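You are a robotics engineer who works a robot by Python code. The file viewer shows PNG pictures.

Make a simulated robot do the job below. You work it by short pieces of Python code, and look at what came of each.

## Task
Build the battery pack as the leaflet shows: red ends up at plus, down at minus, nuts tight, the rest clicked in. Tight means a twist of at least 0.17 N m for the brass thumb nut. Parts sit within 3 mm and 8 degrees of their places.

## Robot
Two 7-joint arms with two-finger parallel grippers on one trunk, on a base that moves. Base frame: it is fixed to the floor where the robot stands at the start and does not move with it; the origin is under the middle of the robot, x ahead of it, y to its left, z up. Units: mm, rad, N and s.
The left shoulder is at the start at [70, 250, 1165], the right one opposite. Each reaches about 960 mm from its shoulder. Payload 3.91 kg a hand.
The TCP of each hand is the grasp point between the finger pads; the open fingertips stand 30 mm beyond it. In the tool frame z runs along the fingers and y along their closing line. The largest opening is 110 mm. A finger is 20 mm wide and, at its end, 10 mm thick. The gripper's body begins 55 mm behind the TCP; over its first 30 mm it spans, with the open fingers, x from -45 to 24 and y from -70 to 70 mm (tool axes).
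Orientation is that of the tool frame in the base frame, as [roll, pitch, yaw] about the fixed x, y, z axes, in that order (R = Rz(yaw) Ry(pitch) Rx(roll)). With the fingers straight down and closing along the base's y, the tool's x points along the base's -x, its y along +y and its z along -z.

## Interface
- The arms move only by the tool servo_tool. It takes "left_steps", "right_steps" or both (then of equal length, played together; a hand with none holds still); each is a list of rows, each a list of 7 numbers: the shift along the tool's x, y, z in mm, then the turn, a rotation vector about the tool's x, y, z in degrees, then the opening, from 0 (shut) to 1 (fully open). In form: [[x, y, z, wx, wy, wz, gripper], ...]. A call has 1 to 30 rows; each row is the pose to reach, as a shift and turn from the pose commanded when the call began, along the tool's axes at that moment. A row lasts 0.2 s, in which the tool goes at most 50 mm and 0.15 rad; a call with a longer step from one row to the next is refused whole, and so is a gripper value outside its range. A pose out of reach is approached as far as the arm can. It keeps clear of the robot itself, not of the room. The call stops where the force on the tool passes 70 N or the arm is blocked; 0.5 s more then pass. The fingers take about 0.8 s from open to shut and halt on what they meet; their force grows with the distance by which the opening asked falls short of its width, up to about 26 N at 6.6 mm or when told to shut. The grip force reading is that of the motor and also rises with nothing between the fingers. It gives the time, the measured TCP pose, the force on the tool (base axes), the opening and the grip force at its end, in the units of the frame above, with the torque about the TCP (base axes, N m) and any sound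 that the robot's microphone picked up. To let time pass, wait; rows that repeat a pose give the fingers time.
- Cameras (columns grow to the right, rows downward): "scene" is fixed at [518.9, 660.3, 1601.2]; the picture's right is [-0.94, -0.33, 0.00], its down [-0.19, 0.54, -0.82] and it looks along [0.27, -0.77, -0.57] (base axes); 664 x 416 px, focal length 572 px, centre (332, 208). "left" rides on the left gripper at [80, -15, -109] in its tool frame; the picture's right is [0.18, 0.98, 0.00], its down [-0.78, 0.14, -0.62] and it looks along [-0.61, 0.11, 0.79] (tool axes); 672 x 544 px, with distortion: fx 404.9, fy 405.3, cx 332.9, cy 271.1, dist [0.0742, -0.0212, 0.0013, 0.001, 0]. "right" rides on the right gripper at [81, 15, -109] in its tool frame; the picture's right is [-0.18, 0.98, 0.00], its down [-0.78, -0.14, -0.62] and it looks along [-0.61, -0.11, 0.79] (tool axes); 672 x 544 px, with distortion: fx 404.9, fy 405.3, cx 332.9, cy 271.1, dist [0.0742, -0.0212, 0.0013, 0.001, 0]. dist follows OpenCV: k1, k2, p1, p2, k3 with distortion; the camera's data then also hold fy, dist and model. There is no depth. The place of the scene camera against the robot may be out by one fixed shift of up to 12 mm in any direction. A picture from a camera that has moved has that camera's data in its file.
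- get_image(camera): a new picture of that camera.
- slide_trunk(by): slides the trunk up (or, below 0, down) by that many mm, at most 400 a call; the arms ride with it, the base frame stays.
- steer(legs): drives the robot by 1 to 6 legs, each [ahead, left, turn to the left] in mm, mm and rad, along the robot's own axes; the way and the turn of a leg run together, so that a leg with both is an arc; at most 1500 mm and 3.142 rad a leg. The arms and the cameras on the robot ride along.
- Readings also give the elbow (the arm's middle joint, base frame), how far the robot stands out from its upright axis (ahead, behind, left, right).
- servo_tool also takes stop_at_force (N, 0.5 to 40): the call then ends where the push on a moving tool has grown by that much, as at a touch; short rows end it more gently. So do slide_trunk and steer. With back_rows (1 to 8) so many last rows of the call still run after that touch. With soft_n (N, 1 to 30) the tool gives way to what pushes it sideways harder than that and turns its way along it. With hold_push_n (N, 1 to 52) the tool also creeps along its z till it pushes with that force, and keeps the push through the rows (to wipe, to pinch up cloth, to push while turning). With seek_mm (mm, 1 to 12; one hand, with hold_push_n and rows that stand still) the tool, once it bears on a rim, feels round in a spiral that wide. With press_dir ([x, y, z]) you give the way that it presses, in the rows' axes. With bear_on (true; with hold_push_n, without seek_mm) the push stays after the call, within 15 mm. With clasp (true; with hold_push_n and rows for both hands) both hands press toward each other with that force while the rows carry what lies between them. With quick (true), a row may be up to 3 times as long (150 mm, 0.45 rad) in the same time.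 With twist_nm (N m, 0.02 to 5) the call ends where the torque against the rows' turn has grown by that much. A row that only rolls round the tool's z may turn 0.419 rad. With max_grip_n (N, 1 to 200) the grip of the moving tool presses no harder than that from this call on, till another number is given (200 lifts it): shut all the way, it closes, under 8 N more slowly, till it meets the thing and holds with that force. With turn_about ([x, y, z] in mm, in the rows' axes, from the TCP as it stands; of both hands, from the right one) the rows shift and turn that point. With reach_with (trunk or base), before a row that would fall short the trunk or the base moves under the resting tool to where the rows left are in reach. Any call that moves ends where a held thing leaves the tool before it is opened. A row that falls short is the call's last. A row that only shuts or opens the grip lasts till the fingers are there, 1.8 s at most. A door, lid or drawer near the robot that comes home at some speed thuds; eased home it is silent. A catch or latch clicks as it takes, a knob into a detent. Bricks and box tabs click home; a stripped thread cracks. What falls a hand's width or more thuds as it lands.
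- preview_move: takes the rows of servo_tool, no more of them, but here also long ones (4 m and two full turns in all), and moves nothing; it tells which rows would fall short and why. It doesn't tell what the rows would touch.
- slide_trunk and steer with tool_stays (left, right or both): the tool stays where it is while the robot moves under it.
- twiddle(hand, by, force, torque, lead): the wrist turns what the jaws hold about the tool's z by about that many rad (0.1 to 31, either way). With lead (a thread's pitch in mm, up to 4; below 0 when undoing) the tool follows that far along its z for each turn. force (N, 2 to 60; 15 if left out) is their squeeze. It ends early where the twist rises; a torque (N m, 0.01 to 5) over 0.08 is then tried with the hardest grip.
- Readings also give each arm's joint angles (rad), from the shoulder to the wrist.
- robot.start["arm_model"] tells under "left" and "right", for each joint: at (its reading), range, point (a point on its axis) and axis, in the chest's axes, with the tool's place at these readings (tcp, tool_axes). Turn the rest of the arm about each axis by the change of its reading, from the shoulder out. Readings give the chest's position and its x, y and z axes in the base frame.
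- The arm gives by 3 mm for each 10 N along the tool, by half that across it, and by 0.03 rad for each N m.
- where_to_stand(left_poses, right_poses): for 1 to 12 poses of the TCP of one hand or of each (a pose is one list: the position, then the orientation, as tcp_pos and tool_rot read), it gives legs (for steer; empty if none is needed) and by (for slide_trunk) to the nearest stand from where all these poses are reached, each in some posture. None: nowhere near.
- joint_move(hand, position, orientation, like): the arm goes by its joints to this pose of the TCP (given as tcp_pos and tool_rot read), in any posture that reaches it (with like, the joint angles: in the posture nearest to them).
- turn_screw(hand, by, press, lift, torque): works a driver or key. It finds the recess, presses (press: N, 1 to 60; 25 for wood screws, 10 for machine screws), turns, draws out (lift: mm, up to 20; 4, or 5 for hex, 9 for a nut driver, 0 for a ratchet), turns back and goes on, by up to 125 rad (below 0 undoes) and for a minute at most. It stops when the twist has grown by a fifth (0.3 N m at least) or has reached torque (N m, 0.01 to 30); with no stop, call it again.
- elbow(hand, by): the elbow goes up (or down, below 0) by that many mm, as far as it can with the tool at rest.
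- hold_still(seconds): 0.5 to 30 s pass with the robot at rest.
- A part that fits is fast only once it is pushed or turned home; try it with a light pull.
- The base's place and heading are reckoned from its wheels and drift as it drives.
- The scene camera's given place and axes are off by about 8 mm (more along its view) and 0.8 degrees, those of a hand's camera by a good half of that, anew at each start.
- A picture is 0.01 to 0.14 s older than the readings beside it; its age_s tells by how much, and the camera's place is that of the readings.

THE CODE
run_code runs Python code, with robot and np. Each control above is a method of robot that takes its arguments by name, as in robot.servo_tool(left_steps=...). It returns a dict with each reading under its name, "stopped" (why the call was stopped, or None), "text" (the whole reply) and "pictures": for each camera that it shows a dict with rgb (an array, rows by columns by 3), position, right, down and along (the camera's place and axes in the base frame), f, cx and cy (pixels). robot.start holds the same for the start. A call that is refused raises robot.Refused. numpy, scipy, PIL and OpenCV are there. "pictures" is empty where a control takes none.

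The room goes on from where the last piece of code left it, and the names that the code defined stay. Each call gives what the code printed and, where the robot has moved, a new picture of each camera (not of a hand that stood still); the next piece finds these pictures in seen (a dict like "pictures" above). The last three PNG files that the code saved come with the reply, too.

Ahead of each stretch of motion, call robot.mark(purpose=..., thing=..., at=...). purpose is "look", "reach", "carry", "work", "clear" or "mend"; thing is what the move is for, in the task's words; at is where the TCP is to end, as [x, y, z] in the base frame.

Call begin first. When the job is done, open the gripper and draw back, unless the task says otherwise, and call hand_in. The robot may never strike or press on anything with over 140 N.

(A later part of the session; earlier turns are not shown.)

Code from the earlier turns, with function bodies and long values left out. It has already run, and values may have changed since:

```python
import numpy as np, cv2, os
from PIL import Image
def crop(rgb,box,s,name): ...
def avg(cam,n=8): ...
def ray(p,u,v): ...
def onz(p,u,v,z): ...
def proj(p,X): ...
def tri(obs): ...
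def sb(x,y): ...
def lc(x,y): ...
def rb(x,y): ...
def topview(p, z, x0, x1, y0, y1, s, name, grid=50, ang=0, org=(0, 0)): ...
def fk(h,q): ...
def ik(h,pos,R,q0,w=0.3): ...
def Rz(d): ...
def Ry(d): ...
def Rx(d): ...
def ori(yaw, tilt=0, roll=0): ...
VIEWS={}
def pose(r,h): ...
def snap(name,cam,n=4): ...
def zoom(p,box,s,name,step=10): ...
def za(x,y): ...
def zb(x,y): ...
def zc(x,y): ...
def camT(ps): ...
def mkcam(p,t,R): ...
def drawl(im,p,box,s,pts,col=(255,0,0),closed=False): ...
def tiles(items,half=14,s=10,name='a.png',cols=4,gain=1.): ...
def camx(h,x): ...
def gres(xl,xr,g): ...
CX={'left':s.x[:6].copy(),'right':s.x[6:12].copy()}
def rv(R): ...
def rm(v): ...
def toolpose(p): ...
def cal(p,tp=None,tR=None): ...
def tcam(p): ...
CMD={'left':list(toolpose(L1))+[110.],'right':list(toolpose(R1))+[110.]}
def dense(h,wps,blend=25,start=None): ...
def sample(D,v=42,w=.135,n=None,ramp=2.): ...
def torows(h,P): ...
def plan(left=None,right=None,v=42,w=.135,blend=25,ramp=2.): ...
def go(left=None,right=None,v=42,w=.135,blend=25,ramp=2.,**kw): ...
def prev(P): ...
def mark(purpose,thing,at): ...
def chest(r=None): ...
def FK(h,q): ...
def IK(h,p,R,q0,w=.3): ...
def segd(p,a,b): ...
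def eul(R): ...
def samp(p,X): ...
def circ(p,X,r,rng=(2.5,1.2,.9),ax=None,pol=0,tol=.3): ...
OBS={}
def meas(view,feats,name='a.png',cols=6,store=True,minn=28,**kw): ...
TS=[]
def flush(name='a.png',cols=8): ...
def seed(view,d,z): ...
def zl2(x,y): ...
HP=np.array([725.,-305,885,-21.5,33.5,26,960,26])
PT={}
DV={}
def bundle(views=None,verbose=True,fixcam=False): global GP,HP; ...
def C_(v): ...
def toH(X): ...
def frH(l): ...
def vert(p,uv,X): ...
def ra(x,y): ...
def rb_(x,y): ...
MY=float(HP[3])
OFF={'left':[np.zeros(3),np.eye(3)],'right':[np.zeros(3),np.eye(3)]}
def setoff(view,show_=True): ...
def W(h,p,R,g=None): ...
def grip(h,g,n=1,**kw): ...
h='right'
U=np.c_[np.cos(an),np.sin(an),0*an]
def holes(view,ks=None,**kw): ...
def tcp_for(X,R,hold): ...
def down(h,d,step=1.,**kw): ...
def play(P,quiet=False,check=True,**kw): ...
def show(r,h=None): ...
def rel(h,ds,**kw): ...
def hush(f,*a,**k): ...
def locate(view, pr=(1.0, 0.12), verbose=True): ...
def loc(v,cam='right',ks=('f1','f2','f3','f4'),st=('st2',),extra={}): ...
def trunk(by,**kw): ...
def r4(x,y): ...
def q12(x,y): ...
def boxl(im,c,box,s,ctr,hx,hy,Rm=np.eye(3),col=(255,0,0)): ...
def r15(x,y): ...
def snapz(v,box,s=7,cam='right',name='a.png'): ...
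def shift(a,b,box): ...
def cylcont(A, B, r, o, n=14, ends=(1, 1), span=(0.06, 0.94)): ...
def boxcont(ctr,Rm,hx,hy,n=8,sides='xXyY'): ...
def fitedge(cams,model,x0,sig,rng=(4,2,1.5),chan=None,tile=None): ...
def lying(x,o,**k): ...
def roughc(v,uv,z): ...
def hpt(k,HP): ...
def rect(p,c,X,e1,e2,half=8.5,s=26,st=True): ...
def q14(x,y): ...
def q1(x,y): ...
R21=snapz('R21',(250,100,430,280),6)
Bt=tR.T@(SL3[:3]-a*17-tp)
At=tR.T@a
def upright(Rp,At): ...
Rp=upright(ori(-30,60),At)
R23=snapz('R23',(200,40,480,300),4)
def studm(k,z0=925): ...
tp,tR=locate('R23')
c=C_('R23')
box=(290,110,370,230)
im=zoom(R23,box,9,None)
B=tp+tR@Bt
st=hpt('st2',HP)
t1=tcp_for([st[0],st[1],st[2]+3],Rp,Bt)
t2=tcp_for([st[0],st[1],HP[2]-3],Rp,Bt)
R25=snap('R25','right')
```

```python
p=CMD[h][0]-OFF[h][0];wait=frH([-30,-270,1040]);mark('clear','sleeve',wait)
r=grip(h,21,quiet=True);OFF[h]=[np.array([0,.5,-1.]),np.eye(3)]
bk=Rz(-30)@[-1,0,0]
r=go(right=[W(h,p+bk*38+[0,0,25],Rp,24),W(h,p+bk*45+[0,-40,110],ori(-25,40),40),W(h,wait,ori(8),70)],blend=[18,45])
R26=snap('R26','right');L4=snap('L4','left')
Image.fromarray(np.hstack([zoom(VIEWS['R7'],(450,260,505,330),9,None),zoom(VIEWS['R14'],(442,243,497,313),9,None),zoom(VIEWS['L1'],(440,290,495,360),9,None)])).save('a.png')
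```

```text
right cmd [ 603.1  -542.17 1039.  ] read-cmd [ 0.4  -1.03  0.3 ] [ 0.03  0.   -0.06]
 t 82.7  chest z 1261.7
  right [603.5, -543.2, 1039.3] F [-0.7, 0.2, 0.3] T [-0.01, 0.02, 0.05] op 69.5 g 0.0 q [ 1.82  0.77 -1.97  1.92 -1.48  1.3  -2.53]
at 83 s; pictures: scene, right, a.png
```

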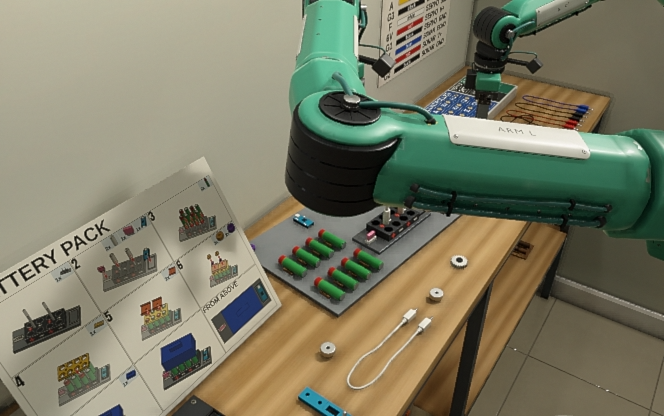

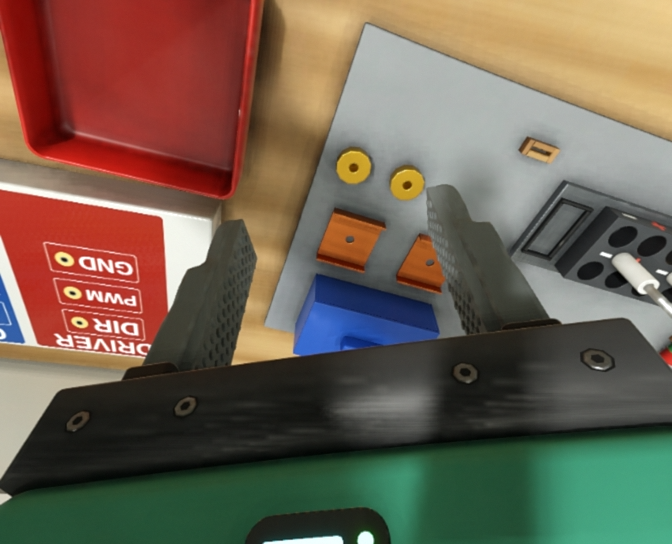

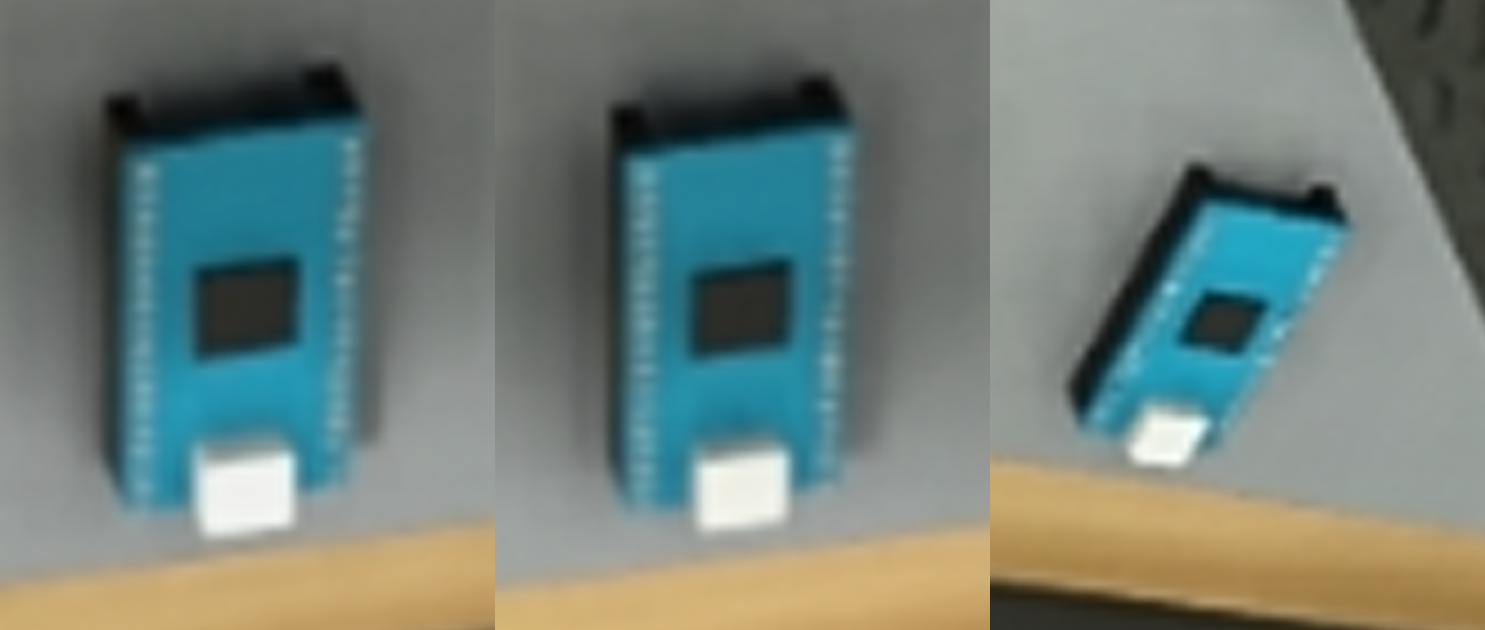

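```python
hush(holes,'R26',['f4','b4','f3']);hush(meas,'R26',{'n1':(PT['n1'],3.2),'n2':(PT['n2'],3.2),'p2':(PT['p2'],3.4),'p1':(PT['p1'],3.4)},rng=(2,1,.8));TS.clear();locate('R26');print(DV['R26'])
c7,c14,c1=C_('R7'),C_('R14'),C_('L1');Q=[]
for A,B,D in [((122,146),(625,152),(1204,196)),((367,111),(856,121),(1351,221)),((124,514),(622,514),(1081,428)),((350,484),(843,484),(1215,450))]:
    X,e=tri([(c7,450+A[0]/9,260+A[1]/9),(c14,442+(B[0]-495)/9,243+B[1]/9),(c1,440+(D[0]-990)/9,290+D[1]/9)]);print(X,toH(X),e);Q.append(X)
bd=lambda x,o: boxcont(x[:3],Rz(x[3]),x[4],x[5],sides='xyY')
cyan=lambda im: im[...,2]+im[...,1]-2*im[...,0]
BD,q,n=fitedge([c7,c14,c1],bd,np.r_[np.mean(Q,0),MY,21.5,9],[3,3,3,5,.01,1],rng=(2,1.5),chan=cyan,tile=200);print(BD,toH(BD[:3]),q,n)
# frame inner edges in R21 / R15
for v,pts in (('R15',[(325+313/5,201/5),(325+1117/5,20/5),(325+1067/5,415/5),(325+338/5,562/5)]),):
    print([toH(onz(C_(v),*u,867.5)) for u in pts])
zoom(R21,(445,110,605,310),5,'b.png')
sat=lambda im: np.abs(im[...,1]-im[...,0])+np.abs(im.max(2)-im.min(2))
cell0=[((809.7,-79.4),(753.65,-55.79)),((796.1,-114.6),(739.09,-91.14)),((780.76,-149.24),(724.8,-126.)),((766.46,-185.4),(710.49,-160.32)),((898.74,-115.72),(842.08,-91.04)),((884.17,-151.01),(827.66,-126.93)),((869.27,-186.3),(813.68,-162.74)),((854.69,-221.99),(799.61,-197.87))]
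CELL={}
green=lambda im: np.maximum(im[...,1],im[...,0]*.8)-np.minimum(im[...,0]*1.0,im[...,1])*0-np.minimum(im[...,0],im[...,1])*1.0
for nm,(A,B) in zip(['F1','F2','F3','F4','B1','B2','B3','B4'],cell0):
    m=(np.array(A)+B)/2+[2,-7];cams=[C_(v) for v in('L2','L3','R7','R14')]+([C_('L1')] if nm[0]=='F' else [])
    x,q,n=fitedge(cams,lying,[m[0],m[1],870,-22,63,9.1],[8,8,4,3,3,.5],rng=(9,5,2.5,1.5),chan=green,tile=200 if nm in('F2',) else None);CELL[nm]=x;print(nm,x,toH(x[:3]),q,n)
flush('a.png',cols=4)
```

```text
R26 tcp [ 603.71 -544.7  1039.86] corr [ 0.41 -1.37  0.59 -0.    0.18 -0.11] n 7 rms px 0.27
[ 0.41 -1.37  0.59 -0.    0.18 -0.11]
[ 891.44 -253.68  865.89] [131.31 105.01 865.89] [0.2, 0.2, 0.3]
[ 898.95 -234.92  866.07] [131.37 125.21 866.07] [0.2, 0.3, 0.3]
[ 930.61 -269.87  868.42] [173.7  104.42 868.42] [0.3, 0.4, 0.2]
[ 941.27 -251.06  865.45] [176.66 125.83 865.45] [0.1, 0.1, 0.1]
[ 913.79 -253.26  867.43  -22.     21.5     9.37] [151.93 113.64 867.43] 0.9 72
[array([-22.6 , -65.39, 867.5 ]), array([ 21.71, -65.35, 867.5 ]), array([ 22.  , -85.74, 867.5 ]), array([-22.76, -85.88, 867.5 ])]
F1 [787.3  -69.05 869.13 -21.94  63.1    8.75] [-33.62 238.16 869.13] 0.88 75
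F2 [ 774.47 -104.59  868.72  -21.98   60.72    8.73] [-32.42 200.4  868.72] 0.8 122
F3 [ 760.54 -139.85  868.79  -21.75   60.36    8.76] [-32.36 162.49 868.79] 0.85 129
F4 [ 746.6  -175.08  868.76  -21.9    60.3     8.79] [-32.31 124.6  868.76] 0.85 131
B1 [ 876.63 -104.8   869.35  -21.47   58.92    8.77] [ 62.6  237.91 869.35] 0.87 112
B2 [ 862.52 -139.92  869.6   -21.82   58.61    8.81] [ 62.45 200.06 869.6 ] 0.76 165
B3 [ 848.78 -175.07  869.25  -21.72   58.57    8.8 ] [ 62.65 162.32 869.25] 0.84 164
B4 [ 834.73 -210.21  869.    -21.82   58.72    8.84] [ 62.56 124.48 869.  ] 0.87 159
at 83 s; pictures: b.png, a.png
```

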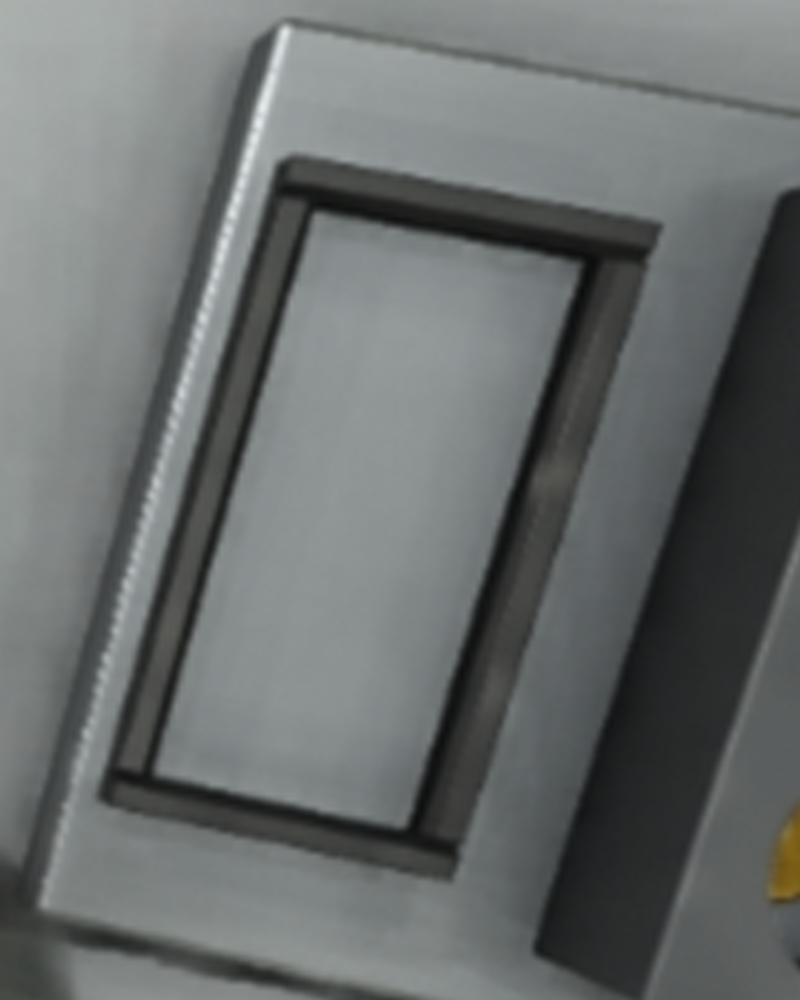

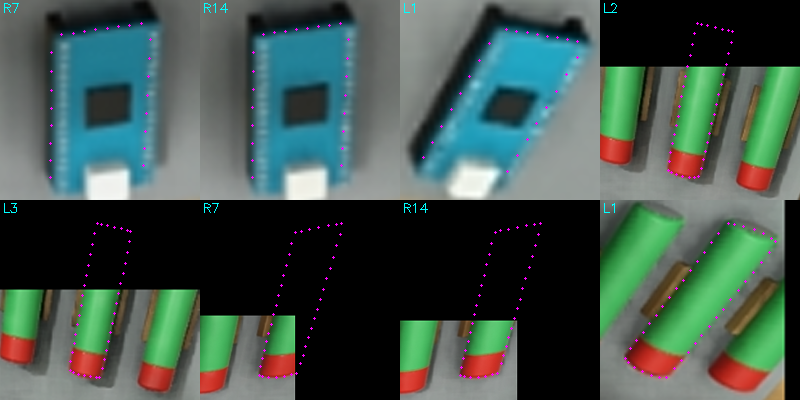

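```python
h='left';MY=float(HP[3]);RH=Rz(MY)
hush(meas,'L4',{'w2':(PT['w2'],3.)},rng=(1.5,.8));hush(meas,'L4',{k:(PT[k],9.9) for k in('yf1','yf2','yf3','yf4','yb1','yb2','yb3','yb4')},rng=(2,1,.8));hush(holes,'L4',['b1','b2','b3']);TS.clear()
locate('L4');setoff('L4')
RB=ori(MY,20);cnr=np.array([10,0,30.]);tb_=frH([153-3.5,114.8,862.6])-RB@cnr;mark('reach','board',tb_)
r=go(left=[W(h,tb_+[-15,12,75],RB,32),W(h,tb_+[0,0,14],RB,30)],blend=40,max_grip_n=10)
L5=snapz('L5',(250,110,430,290),6,'left')
```

```text
L4 tcp [ 810.33 -138.45 1161.44] corr [-0.29 -0.55  0.84 -0.06  0.08  0.01] n 12 rms px 0.13
OFF left [ 0.2  -1.67 -0.42] [0.18 0.04 0.11]
left cmd [ 911.36 -252.64  907.79] read-cmd [2.74 2.74 1.71] [-0.42 -0.12  0.19]
 t 85.9  chest z 1262.2
  left [914.1, -249.9, 909.5] F [0.4, -0.4, 0.5] T [0.02, 0.01, -0.01] op 30.8 g 0.2 q [ 1.41  0.51 -1.76  1.34 -1.95  1.05 -2.2 ]
at 86 s; pictures: scene, left, a.png
```

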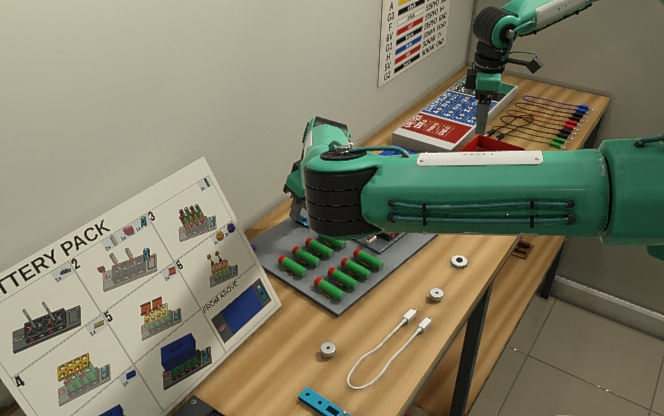

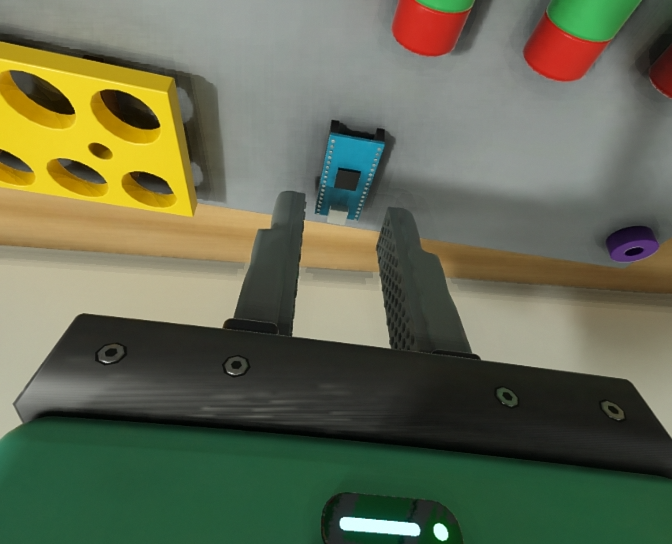

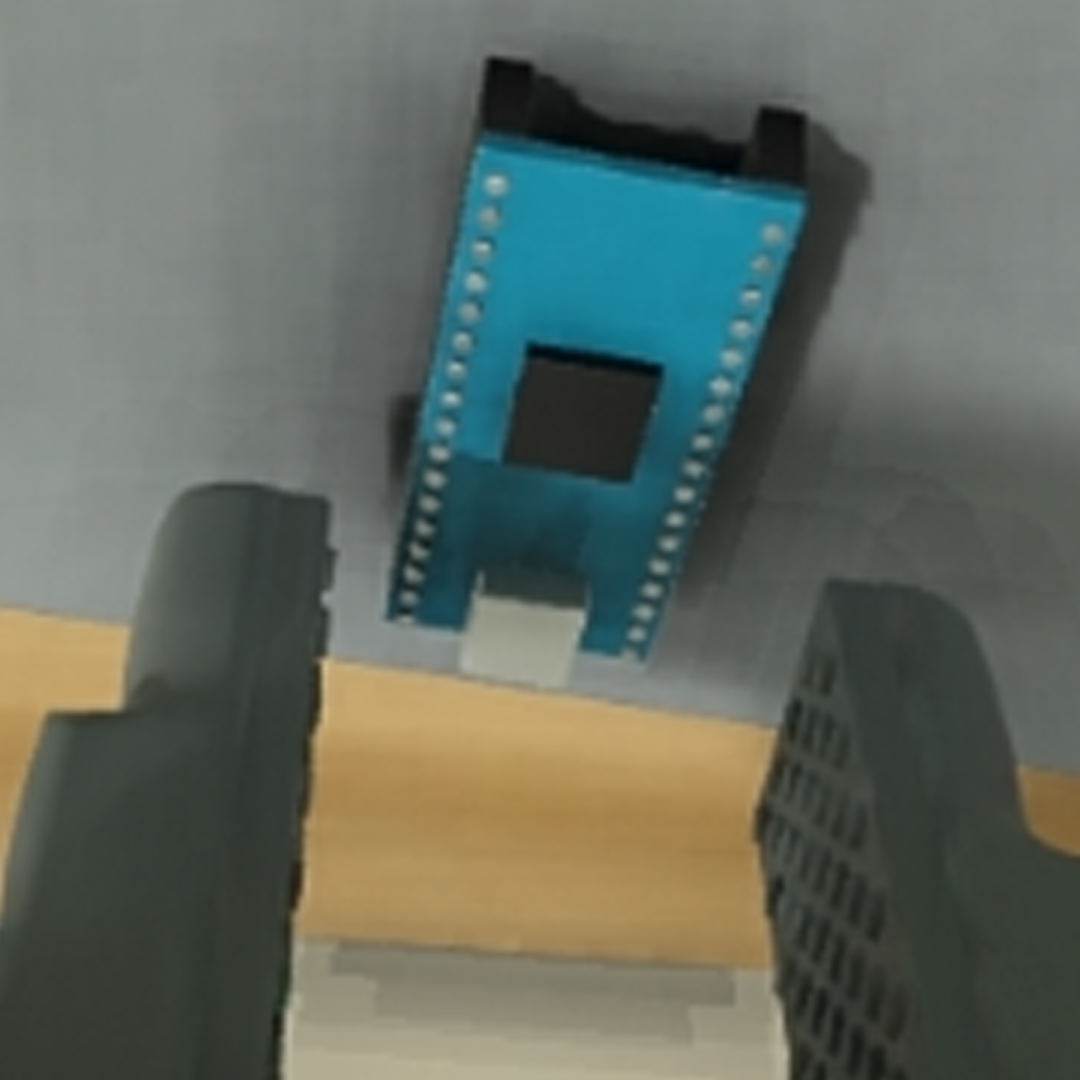

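```python
def setoff(view,show_=True):
    p=VIEWS[view];h=p['cam'];tp,tR=p.get('best') or toolpose(p)
    if show_: print('moved belief',h,tp-CMD[h][0],np.degrees(rv(tR@CMD[h][1].T)))
    CMD[h][0]=tp.copy();CMD[h][1]=tR.copy();OFF[h]=[np.zeros(3),np.eye(3)]
meas('L5',{'w2':(PT['w2'],3.)},rng=(2.5,1,.8));meas('L5',{k:(PT[k],9.9) for k in('yf1','yf2','yb1','yb2')},rng=(3,1.5,.8));flush('b.png')
def l5(x,y): return (250+x/6,110+y/6)
for k,A,B,D,E in zip(['bd1','bd2'],[(122,146),(367,111)],[(625,152),(856,121)],[(1204,196),(1351,221)],[(481,146),(805,202)]):
    OBS[('R7',k)]=(450+A[0]/9,260+A[1]/9);OBS[('R14',k)]=(442+(B[0]-495)/9,243+B[1]/9);OBS[('L1',k)]=(440+(D[0]-990)/9,290+D[1]/9);OBS[('L5',k)]=l5(*E)
KEY=['L1','L2','L3','L4','L5','R2','R3','R4','R5','R7','R8','R12','R14','R15','R16','R19','R21','R23','R26']
hush(bundle,KEY,verbose=False);print(CX,HP,DV['L5'],PT['bd1'],PT['bd2'],PT['w2'])
c=C_('L5');zt=(PT['bd1'][2]+PT['bd2'][2])/2
Q=np.array([onz(c,*l5(*u),zt) for u in[(481,146),(805,202),(646,662),(387,620)]]);print(np.array([toH(x) for x in Q]))
print('feet',toH(vert(c,l5(485,58),Q[0])),toH(vert(c,l5(807,113),Q[1])))
```

```text
L5 w2 [ 979.56 -131.88  868.15] 3.13 56
L5 yf1 [ 870.62 -314.58  876.23] 9.98 59
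L5 yf2 [ 861.17 -338.51  876.27] 10.02 52
L5 yb1 [ 901.97 -327.21  876.28] 9.95 50
L5 yb2 [ 892.47 -351.07  876.28] 9.99 55
{'left': array([ 2.25, -3.09, -0.08,  0.05, -0.25,  0.37]), 'right': array([ 1.23, -2.15,  1.56, -0.37,  0.17,  0.23])} [ 730.88 -302.78  884.65  -21.7    33.98   25.98  956.67   26.  ] [-2.64 -0.33  0.53  0.01 -0.01 -0.04] [ 892.53 -253.87  865.62] [ 898.89 -235.18  866.78] [ 979.   -131.26  867.6 ]
[[131.82 105.22 866.2 ]
 [131.66 125.05 866.2 ]
 [176.35 125.23 866.2 ]
 [176.25 105.25 866.2 ]]
feet [131.84 104.93 858.34] [131.63 125.16 858.23]
at 86 s; pictures: b.png
```

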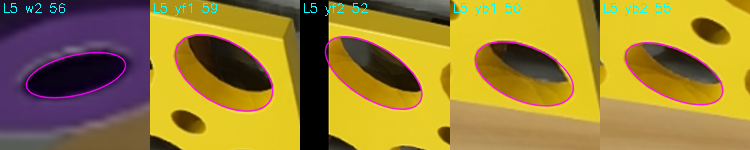

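```python
MY=float(HP[3]);RH=Rz(MY);c=C_('R19')
def r19(x,y): return (420+x/5,90+y/5)
def onplane(p,uv,X,n):
    o,d=ray(p,*uv);return o+d*np.dot(X-o,n)/np.dot(d,n)
ex_=RH[:,0]
for nm,uv,xx in[('block foot',(1050,284),-30),('block top',(1108,524),-30),('plate top',(642,251),-35),('plate foot',(617,143),-35),('frame foot',(557,330),-25.3),('frame top',(562,381),-25.3),('frame foot',(880,315),-25.3),('frame top',(890,368),-25.3)]:
    print(nm,toH(onplane(c,r19(*uv),frH([xx,0,0]),ex_)))
c=C_('R21');print([toH(onz(c,445+x/5,110+y/5,867.7)) for x,y in[(314,210),(584,262),(410,831),(153,780)]])
```

```text
block foot [-30.   -54.04 867.28]
block top [-30.   -54.08 884.36]
plate top [-35.   -90.79 866.25]
plate foot [-35.   -90.99 859.1 ]
frame foot [-25.3  -88.89 866.94]
frame top [-25.3  -89.3  870.52]
frame foot [-25.3  -62.84 866.9 ]
frame top [-25.3  -63.01 870.78]
[array([-22.2 , -85.79, 867.7 ]), array([-22.17, -65.76, 867.7 ]), array([ 22.4 , -65.43, 867.7 ]), array([ 22.84, -85.53, 867.7 ])]
at 86 s; pictures: none, as the robot has not moved
```

```python
setoff('L5');RB=ori(MY+.1,20);tb_=frH([154-3.5,115.2,862.5])-RB@cnr
r=go(left=[W(h,tb_+[0,0,4],RB,27),W(h,tb_,RB,25)],v=8,blend=2,ramp=1)
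r=grip(h,0,max_grip_n=8)
L6=snapz('L6',(270,140,410,280),6,'left')
hush(meas,'L6',{'w2':(PT['w2'],3.)},rng=(2.5,1,.8));hush(meas,'L6',{k:(PT[k],9.9) for k in('yf1','yf2','yb1','yb2')},rng=(3,1.5,.8));TS.clear();tp,tR=locate('L6');print('corner',toH(tp+tR@cnr))
```

```text
moved belief left [0.35 2.4  2.52] [-0.46 -0.09  0.07]
left cmd [ 912.5  -251.09  894.11] read-cmd [-0.4   0.59 -1.11] [ 0.54  0.1  -0.15]
 t 87.8  chest z 1262.2
  left [912.1, -250.5, 893.0] F [0.2, 0.5, 0.2] T [-0.01, 0.01, 0.03] op 25.8 g 0.1 q [ 1.39  0.5  -1.77  1.31 -1.96  1.03 -2.2 ]
left cmd [ 912.5  -251.09  894.11] read-cmd [-0.4   0.49 -1.21] [ 0.54  0.1  -0.21]
 t 88.8  chest z 1262.2
  left [912.1, -250.6, 892.9] F [0.19, -0.2, -0.01] T [0.03, 0.02, 0.0] op 19.7 g 7.1 q [ 1.39  0.5  -1.77  1.31 -1.96  1.03 -2.21]
L6 tcp [ 911.21 -250.74  893.21] corr [-1.16 -0.26  0.43 -0.01  0.05 -0.1 ] n 5 rms px 0.16
corner [148.98 115.25 861.6 ]
at 89 s; pictures: scene, left, a.png
```

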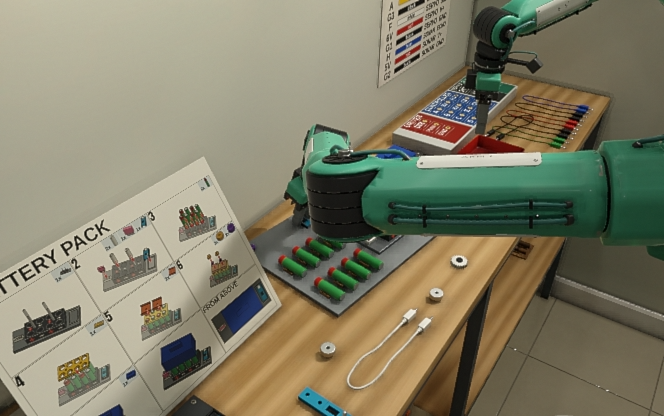

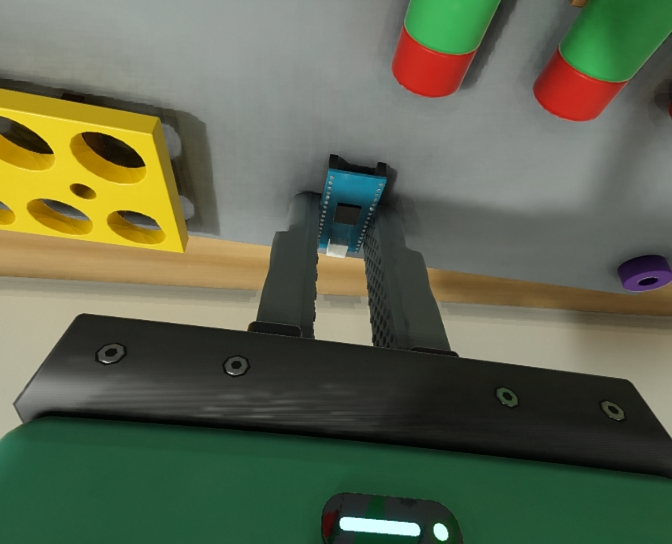

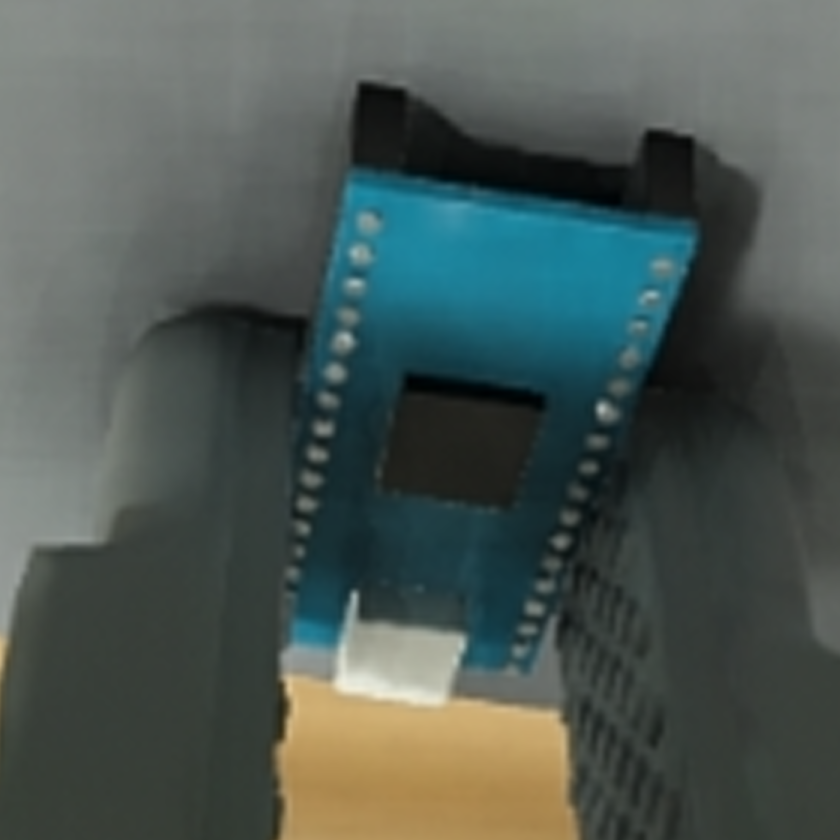

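```python
c=C_('L6')
def l6(x,y): return (270+x/6,140+y/6)
Q=np.array([onz(c,*l6(*u),866.2) for u in[(351,178),(697,230),(528,677),(289,641)]]);print(np.array([toH(x) for x in Q]))
bc=Q.mean(0);bc=frH([toH(Q[:2].mean(0))[0]+22.25,toH(bc)[1],858.2]);Bb=tR.T@(bc-tp);print(toH(bc),Bb)
Rb_=tR.copy();setoff('L6')
def tb2(l): return tcp_for(frH(l),Rb_,Bb)
mark('carry','board',tb2([0,-75.9,867.3]))
r=go(left=[W(h,tb2([154,115,905]),Rb_),W(h,tb2([65,-76,908]),Rb_),W(h,tb2([0,-75.9,900]),Rb_),W(h,tb2([0,-75.9,879]),Rb_)],blend=[25,35,12],max_grip_n=14)
L7=snapz('L7',(250,110,430,290),6,'left')
```

```text
[[131.5  105.64 866.2 ]
 [131.34 125.59 866.2 ]
 [176.87 125.62 866.2 ]
 [176.46 107.95 866.2 ]]
[153.67 116.2  858.2 ] [ 6.73  0.95 34.78]
moved belief left [-1.3   0.35 -0.9 ] [ 0.48  0.18 -0.29]
left cmd [ 697.39 -372.39  914.01] read-cmd [ 0.81 -0.51 -1.61] [-0.04 -0.04  0.04]
 t 91.4  chest z 1261.8
  left [698.2, -372.9, 912.4] F [0.5, 0.3, 1.0] T [0.01, 0.02, 0.0] op 19.2 g 12.5 q [ 1.4   0.27 -1.81  1.69 -2.13  1.29 -1.62]
at 91 s; pictures: scene, left, a.png
```

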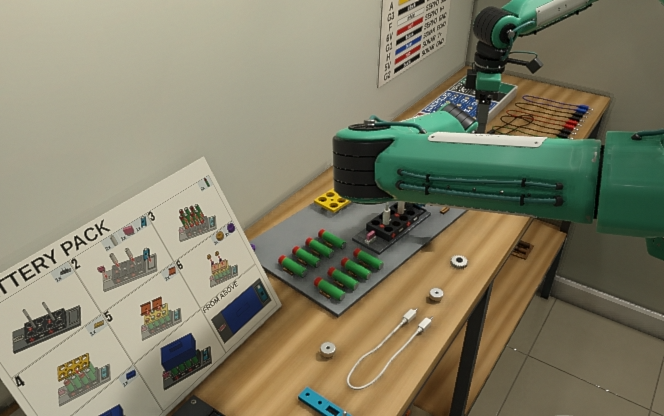

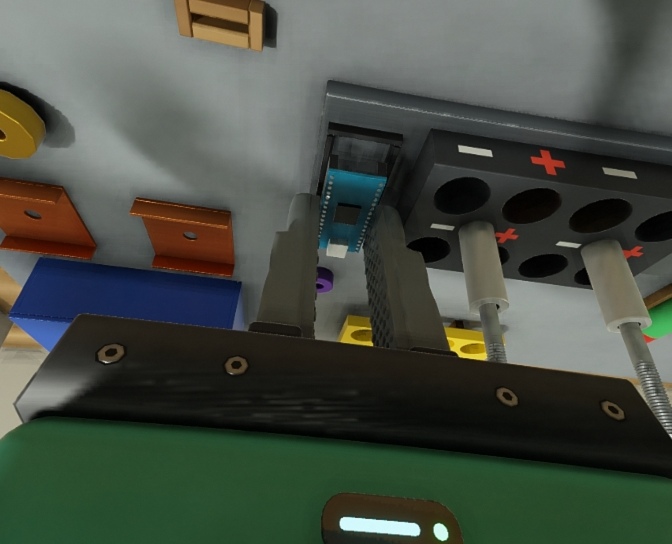

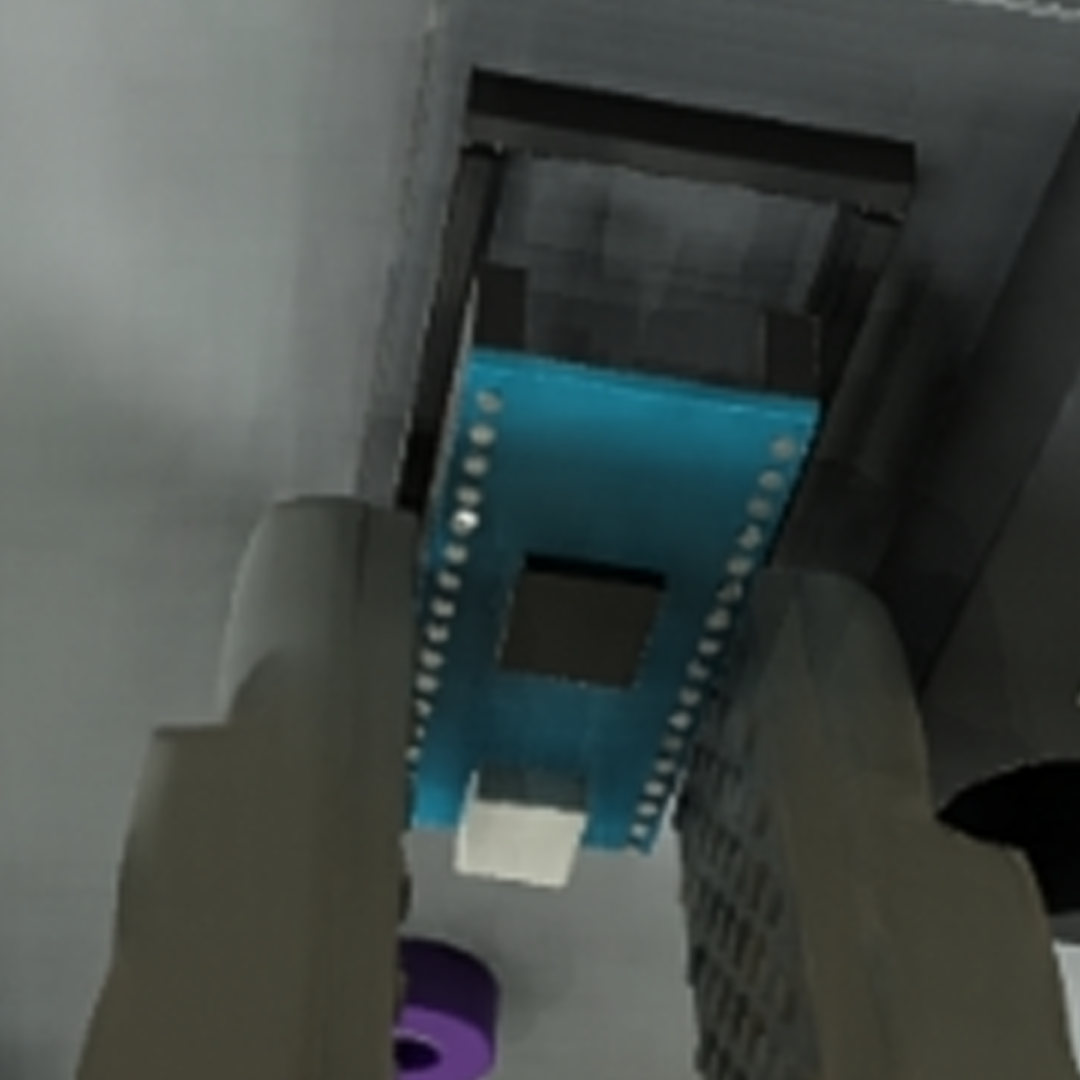

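```python
holes('L7',['f2','f3','f4','b3','b4']);meas('L7',{'p1':(PT['p1'],3.3),'p2':(PT['p2'],3.3)},rng=(2,1,.8));TS.clear();tp,tR=locate('L7');setoff('L7')
Bb[1]=.35;print('board now',toH(tp+tR@Bb),np.degrees(rv(tR@Rb_.T)))
c=C_('L7');fr=[toH(onz(c,*l5(*u),867.2)) for u in[(473,68),(916,143)]];print('frame front foot',fr)
fr=np.mean(fr,0);tx,ty=fr[0]+25.4,fr[1];print(tx,ty)
if abs(tx)<1 and abs(ty+76)<1:
    tx,ty=tx/2,(ty-76)/2;mark('work','board',tb2([tx,ty,867.3]))
    r=go(left=[W(h,tb2([tx,ty,874]),Rb_),W(h,tb2([tx,ty,859]),Rb_)],v=2,blend=1.5,ramp=1,stop_at_force=12,max_grip_n=20)
    L8=snapz('L8',(250,110,430,290),6,'left');hush(holes,'L8',['f2','f3','f4','b3','b4']);TS.clear();tp,tR=locate('L8');print('board now',toH(tp+tR@Bb))
```

```text
L7 f2 [ 719.59 -284.31  884.65] 9.43 58
L7 f3 [ 710.09 -308.27  884.65] 9.42 57
L7 f4 [ 700.53 -332.25  884.65] 9.47 60
L7 b3 [ 741.59 -320.92  884.65] 9.49 28
L7 b4 [ 732.01 -344.76  884.65] 9.33 38
L7 p1 [ 735.35 -465.13  860.19] 2.84 51
L7 p2 [ 708.8  -535.83  859.79] 3.52 56
L7 tcp [ 698.08 -373.86  912.57] corr [-0.42 -0.59  0.34  0.15 -0.08  0.05] n 7 rms px 0.28
moved belief left [ 0.69 -1.47 -1.45] [ 0.12 -0.12  0.14]
board now [  1.22 -77.49 877.56] [ 0.12 -0.12  0.14]
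frame front foot [array([-25.63, -89.17, 867.2 ]), array([-25.62, -62.51, 867.2 ])]
-0.22493862450279778 -75.84095317964243
left cmd [ 697.5  -371.82  903.3 ] read-cmd [1.7  0.52 0.  ] [-0.52 -0.52  0.17]
 t 94.0 STOP chest z 1261.7
  left [699.2, -371.3, 903.3] F [0.2, -0.4, -0.4] T [-0.02, -0.04, -0.03] op 19.6 g 20.1 q [ 1.39  0.28 -1.82  1.69 -2.16  1.27 -1.61]
  > stopped in row 10 (left hand): the force on the tool changed by as much as was asked
L8 tcp [ 698.42 -372.07  903.97] corr [-1.1  -0.36  0.37 -0.04  0.05 -0.06] n 4 rms px 0.13
board now [  1.22 -76.02 869.01]
at 94 s; pictures: scene, left, a.png
```

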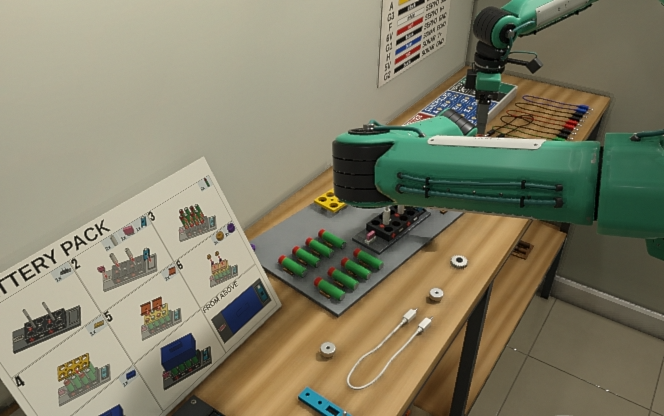

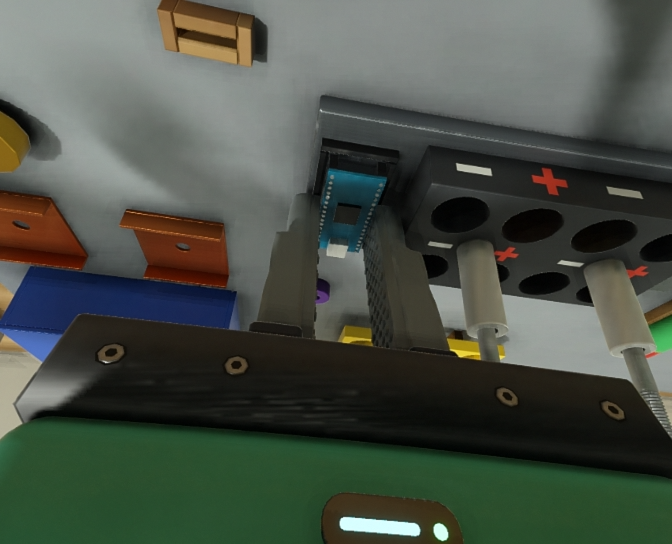

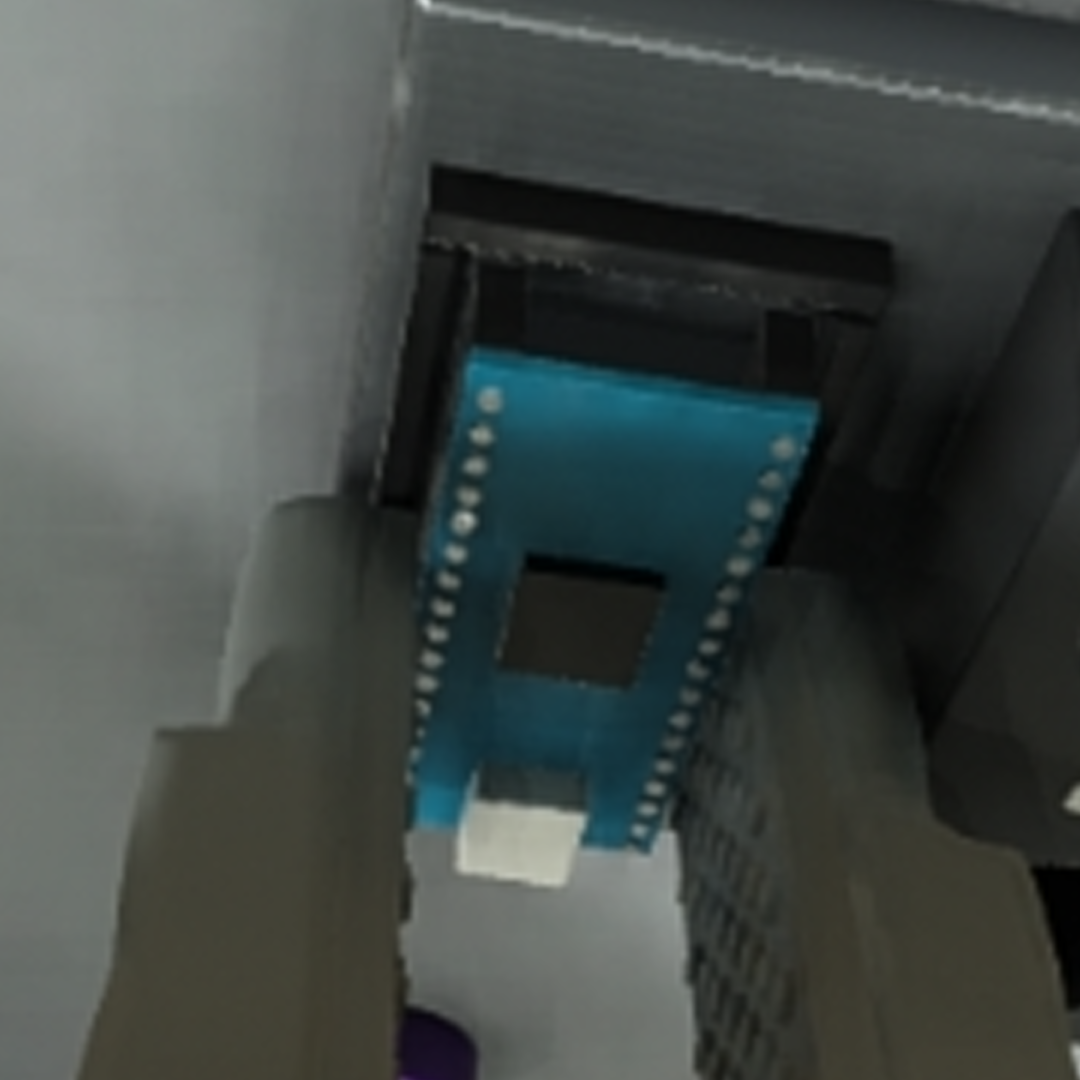

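```python
setoff('L8');d=RH@[-1.2,0,0]
r=rel(h,[d*.6+[0,0,0],d+[0,0,-1],d+[0,0,-2],d+[0,0,-3],d+[0,0,-4],d+[0,0,-4],d+[0,0,-4]])
print(RH.T@r['left_ft_torque'],RH.T@r['left_wrist_force'])
L9=snapz('L9',(250,110,430,290),6,'left');hush(holes,'L9',['f2','f3','f4','b3','b4']);TS.clear();tp,tR=locate('L9');print('board now',toH(tp+tR@Bb))
```

```text
moved belief left [ 0.92 -0.25  0.67] [-0.55 -0.46  0.06]
left cmd [ 697.3  -371.63  899.97] read-cmd [ 0.7  -0.07  4.03] [ 0.36 -0.25  0.14]
 t 95.4  chest z 1261.9
  left [698.0, -371.7, 904.0] F [4.28, 1.29, 8.54] T [-0.07, -0.09, 0.03] op 19.6 g 20.8 q [ 1.39  0.27 -1.82  1.69 -2.16  1.28 -1.61]
[-0.03 -0.11  0.03] [2.49 2.93 9.5 ]
L9 tcp [ 697.84 -371.97  903.7 ] corr [-0.41 -1.05 -0.19  0.02  0.03  0.05] n 5 rms px 0.26
board now [  0.67 -75.89 868.75]
at 95 s; pictures: scene, a.png
```

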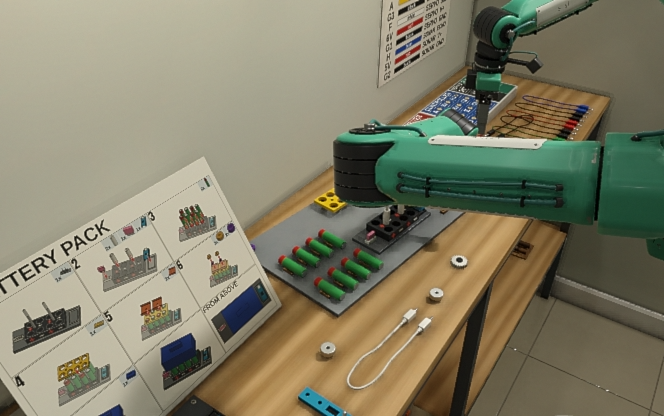

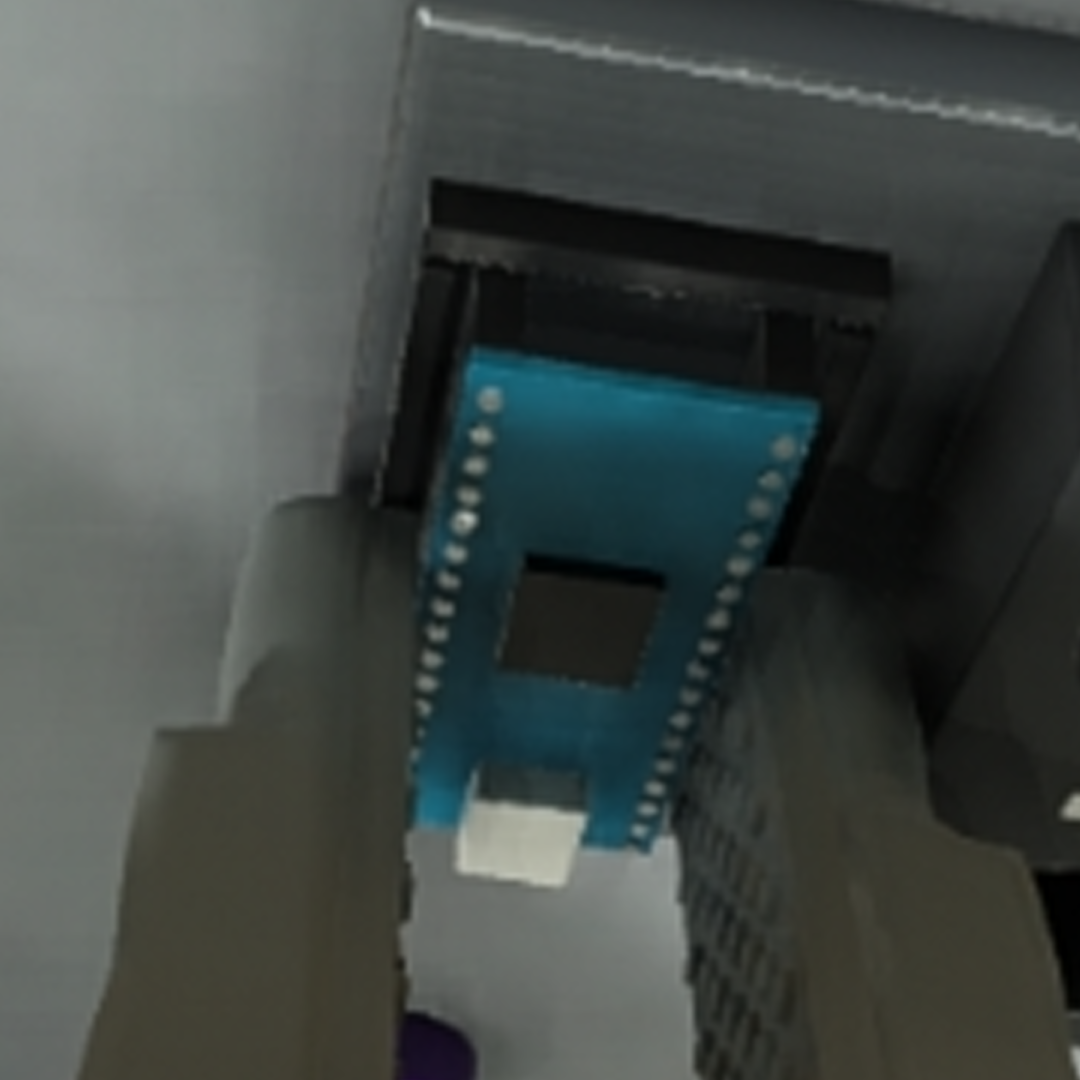

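```python
p,R_,g=CMD[h];p=p+[0,0,4];d=RH@[3.5,0,0];mark('work','board',p+d)
r=play({h:[(p,R_,0),(p,R_,23),(p+[0,0,1],R_,23),(p+d*.4+[0,0,6],R_,23),(p+d+[0,0,10],R_,20),(p+d+[0,0,11],R_,0),(p+d+[0,0,11],R_,0)]},check=False,max_grip_n=20)
r=down(h,17,1.7,stop_at_force=20)
L10=snapz('L10',(250,110,430,290),6,'left');hush(holes,'L10',['f2','f3','f4','b3','b4']);TS.clear();tp,tR=locate('L10');print('corner',toH(tp+tR@cnr))
```

```text
left cmd [ 700.55 -372.92  914.97] read-cmd [-1.55  3.22 -1.27] [0.54 0.35 0.06]
 t 97.2  chest z 1262.2
  left [699.0, -369.7, 913.7] F [-1.2, 3.4, 0.5] T [0.09, 0.05, 0.06] op 14.5 g 18.1 q [ 1.4   0.28 -1.81  1.69 -2.13  1.29 -1.62]
left cmd [ 700.55 -372.92  908.9 ] read-cmd [-1.15  4.32  0.  ] [0.96 0.37 0.08]
 t 99.9 STOP chest z 1262.4
  left [699.4, -368.6, 908.9] F [-2.0, 7.7, 3.4] T [0.2, 0.08, -0.02] op 14.3 g 17.0 q [ 1.4   0.28 -1.81  1.69 -2.13  1.28 -1.62]
  > stopped in row 10 (left hand): the force on the tool changed by as much as was asked
L10 tcp [ 699.01 -372.04  908.79] corr [-1.28 -2.63 -0.12 -0.    0.02  0.01] n 4 rms px 0.03
corner [ -3.4  -75.71 877.18]
at 100 s; pictures: scene, left, a.png
```

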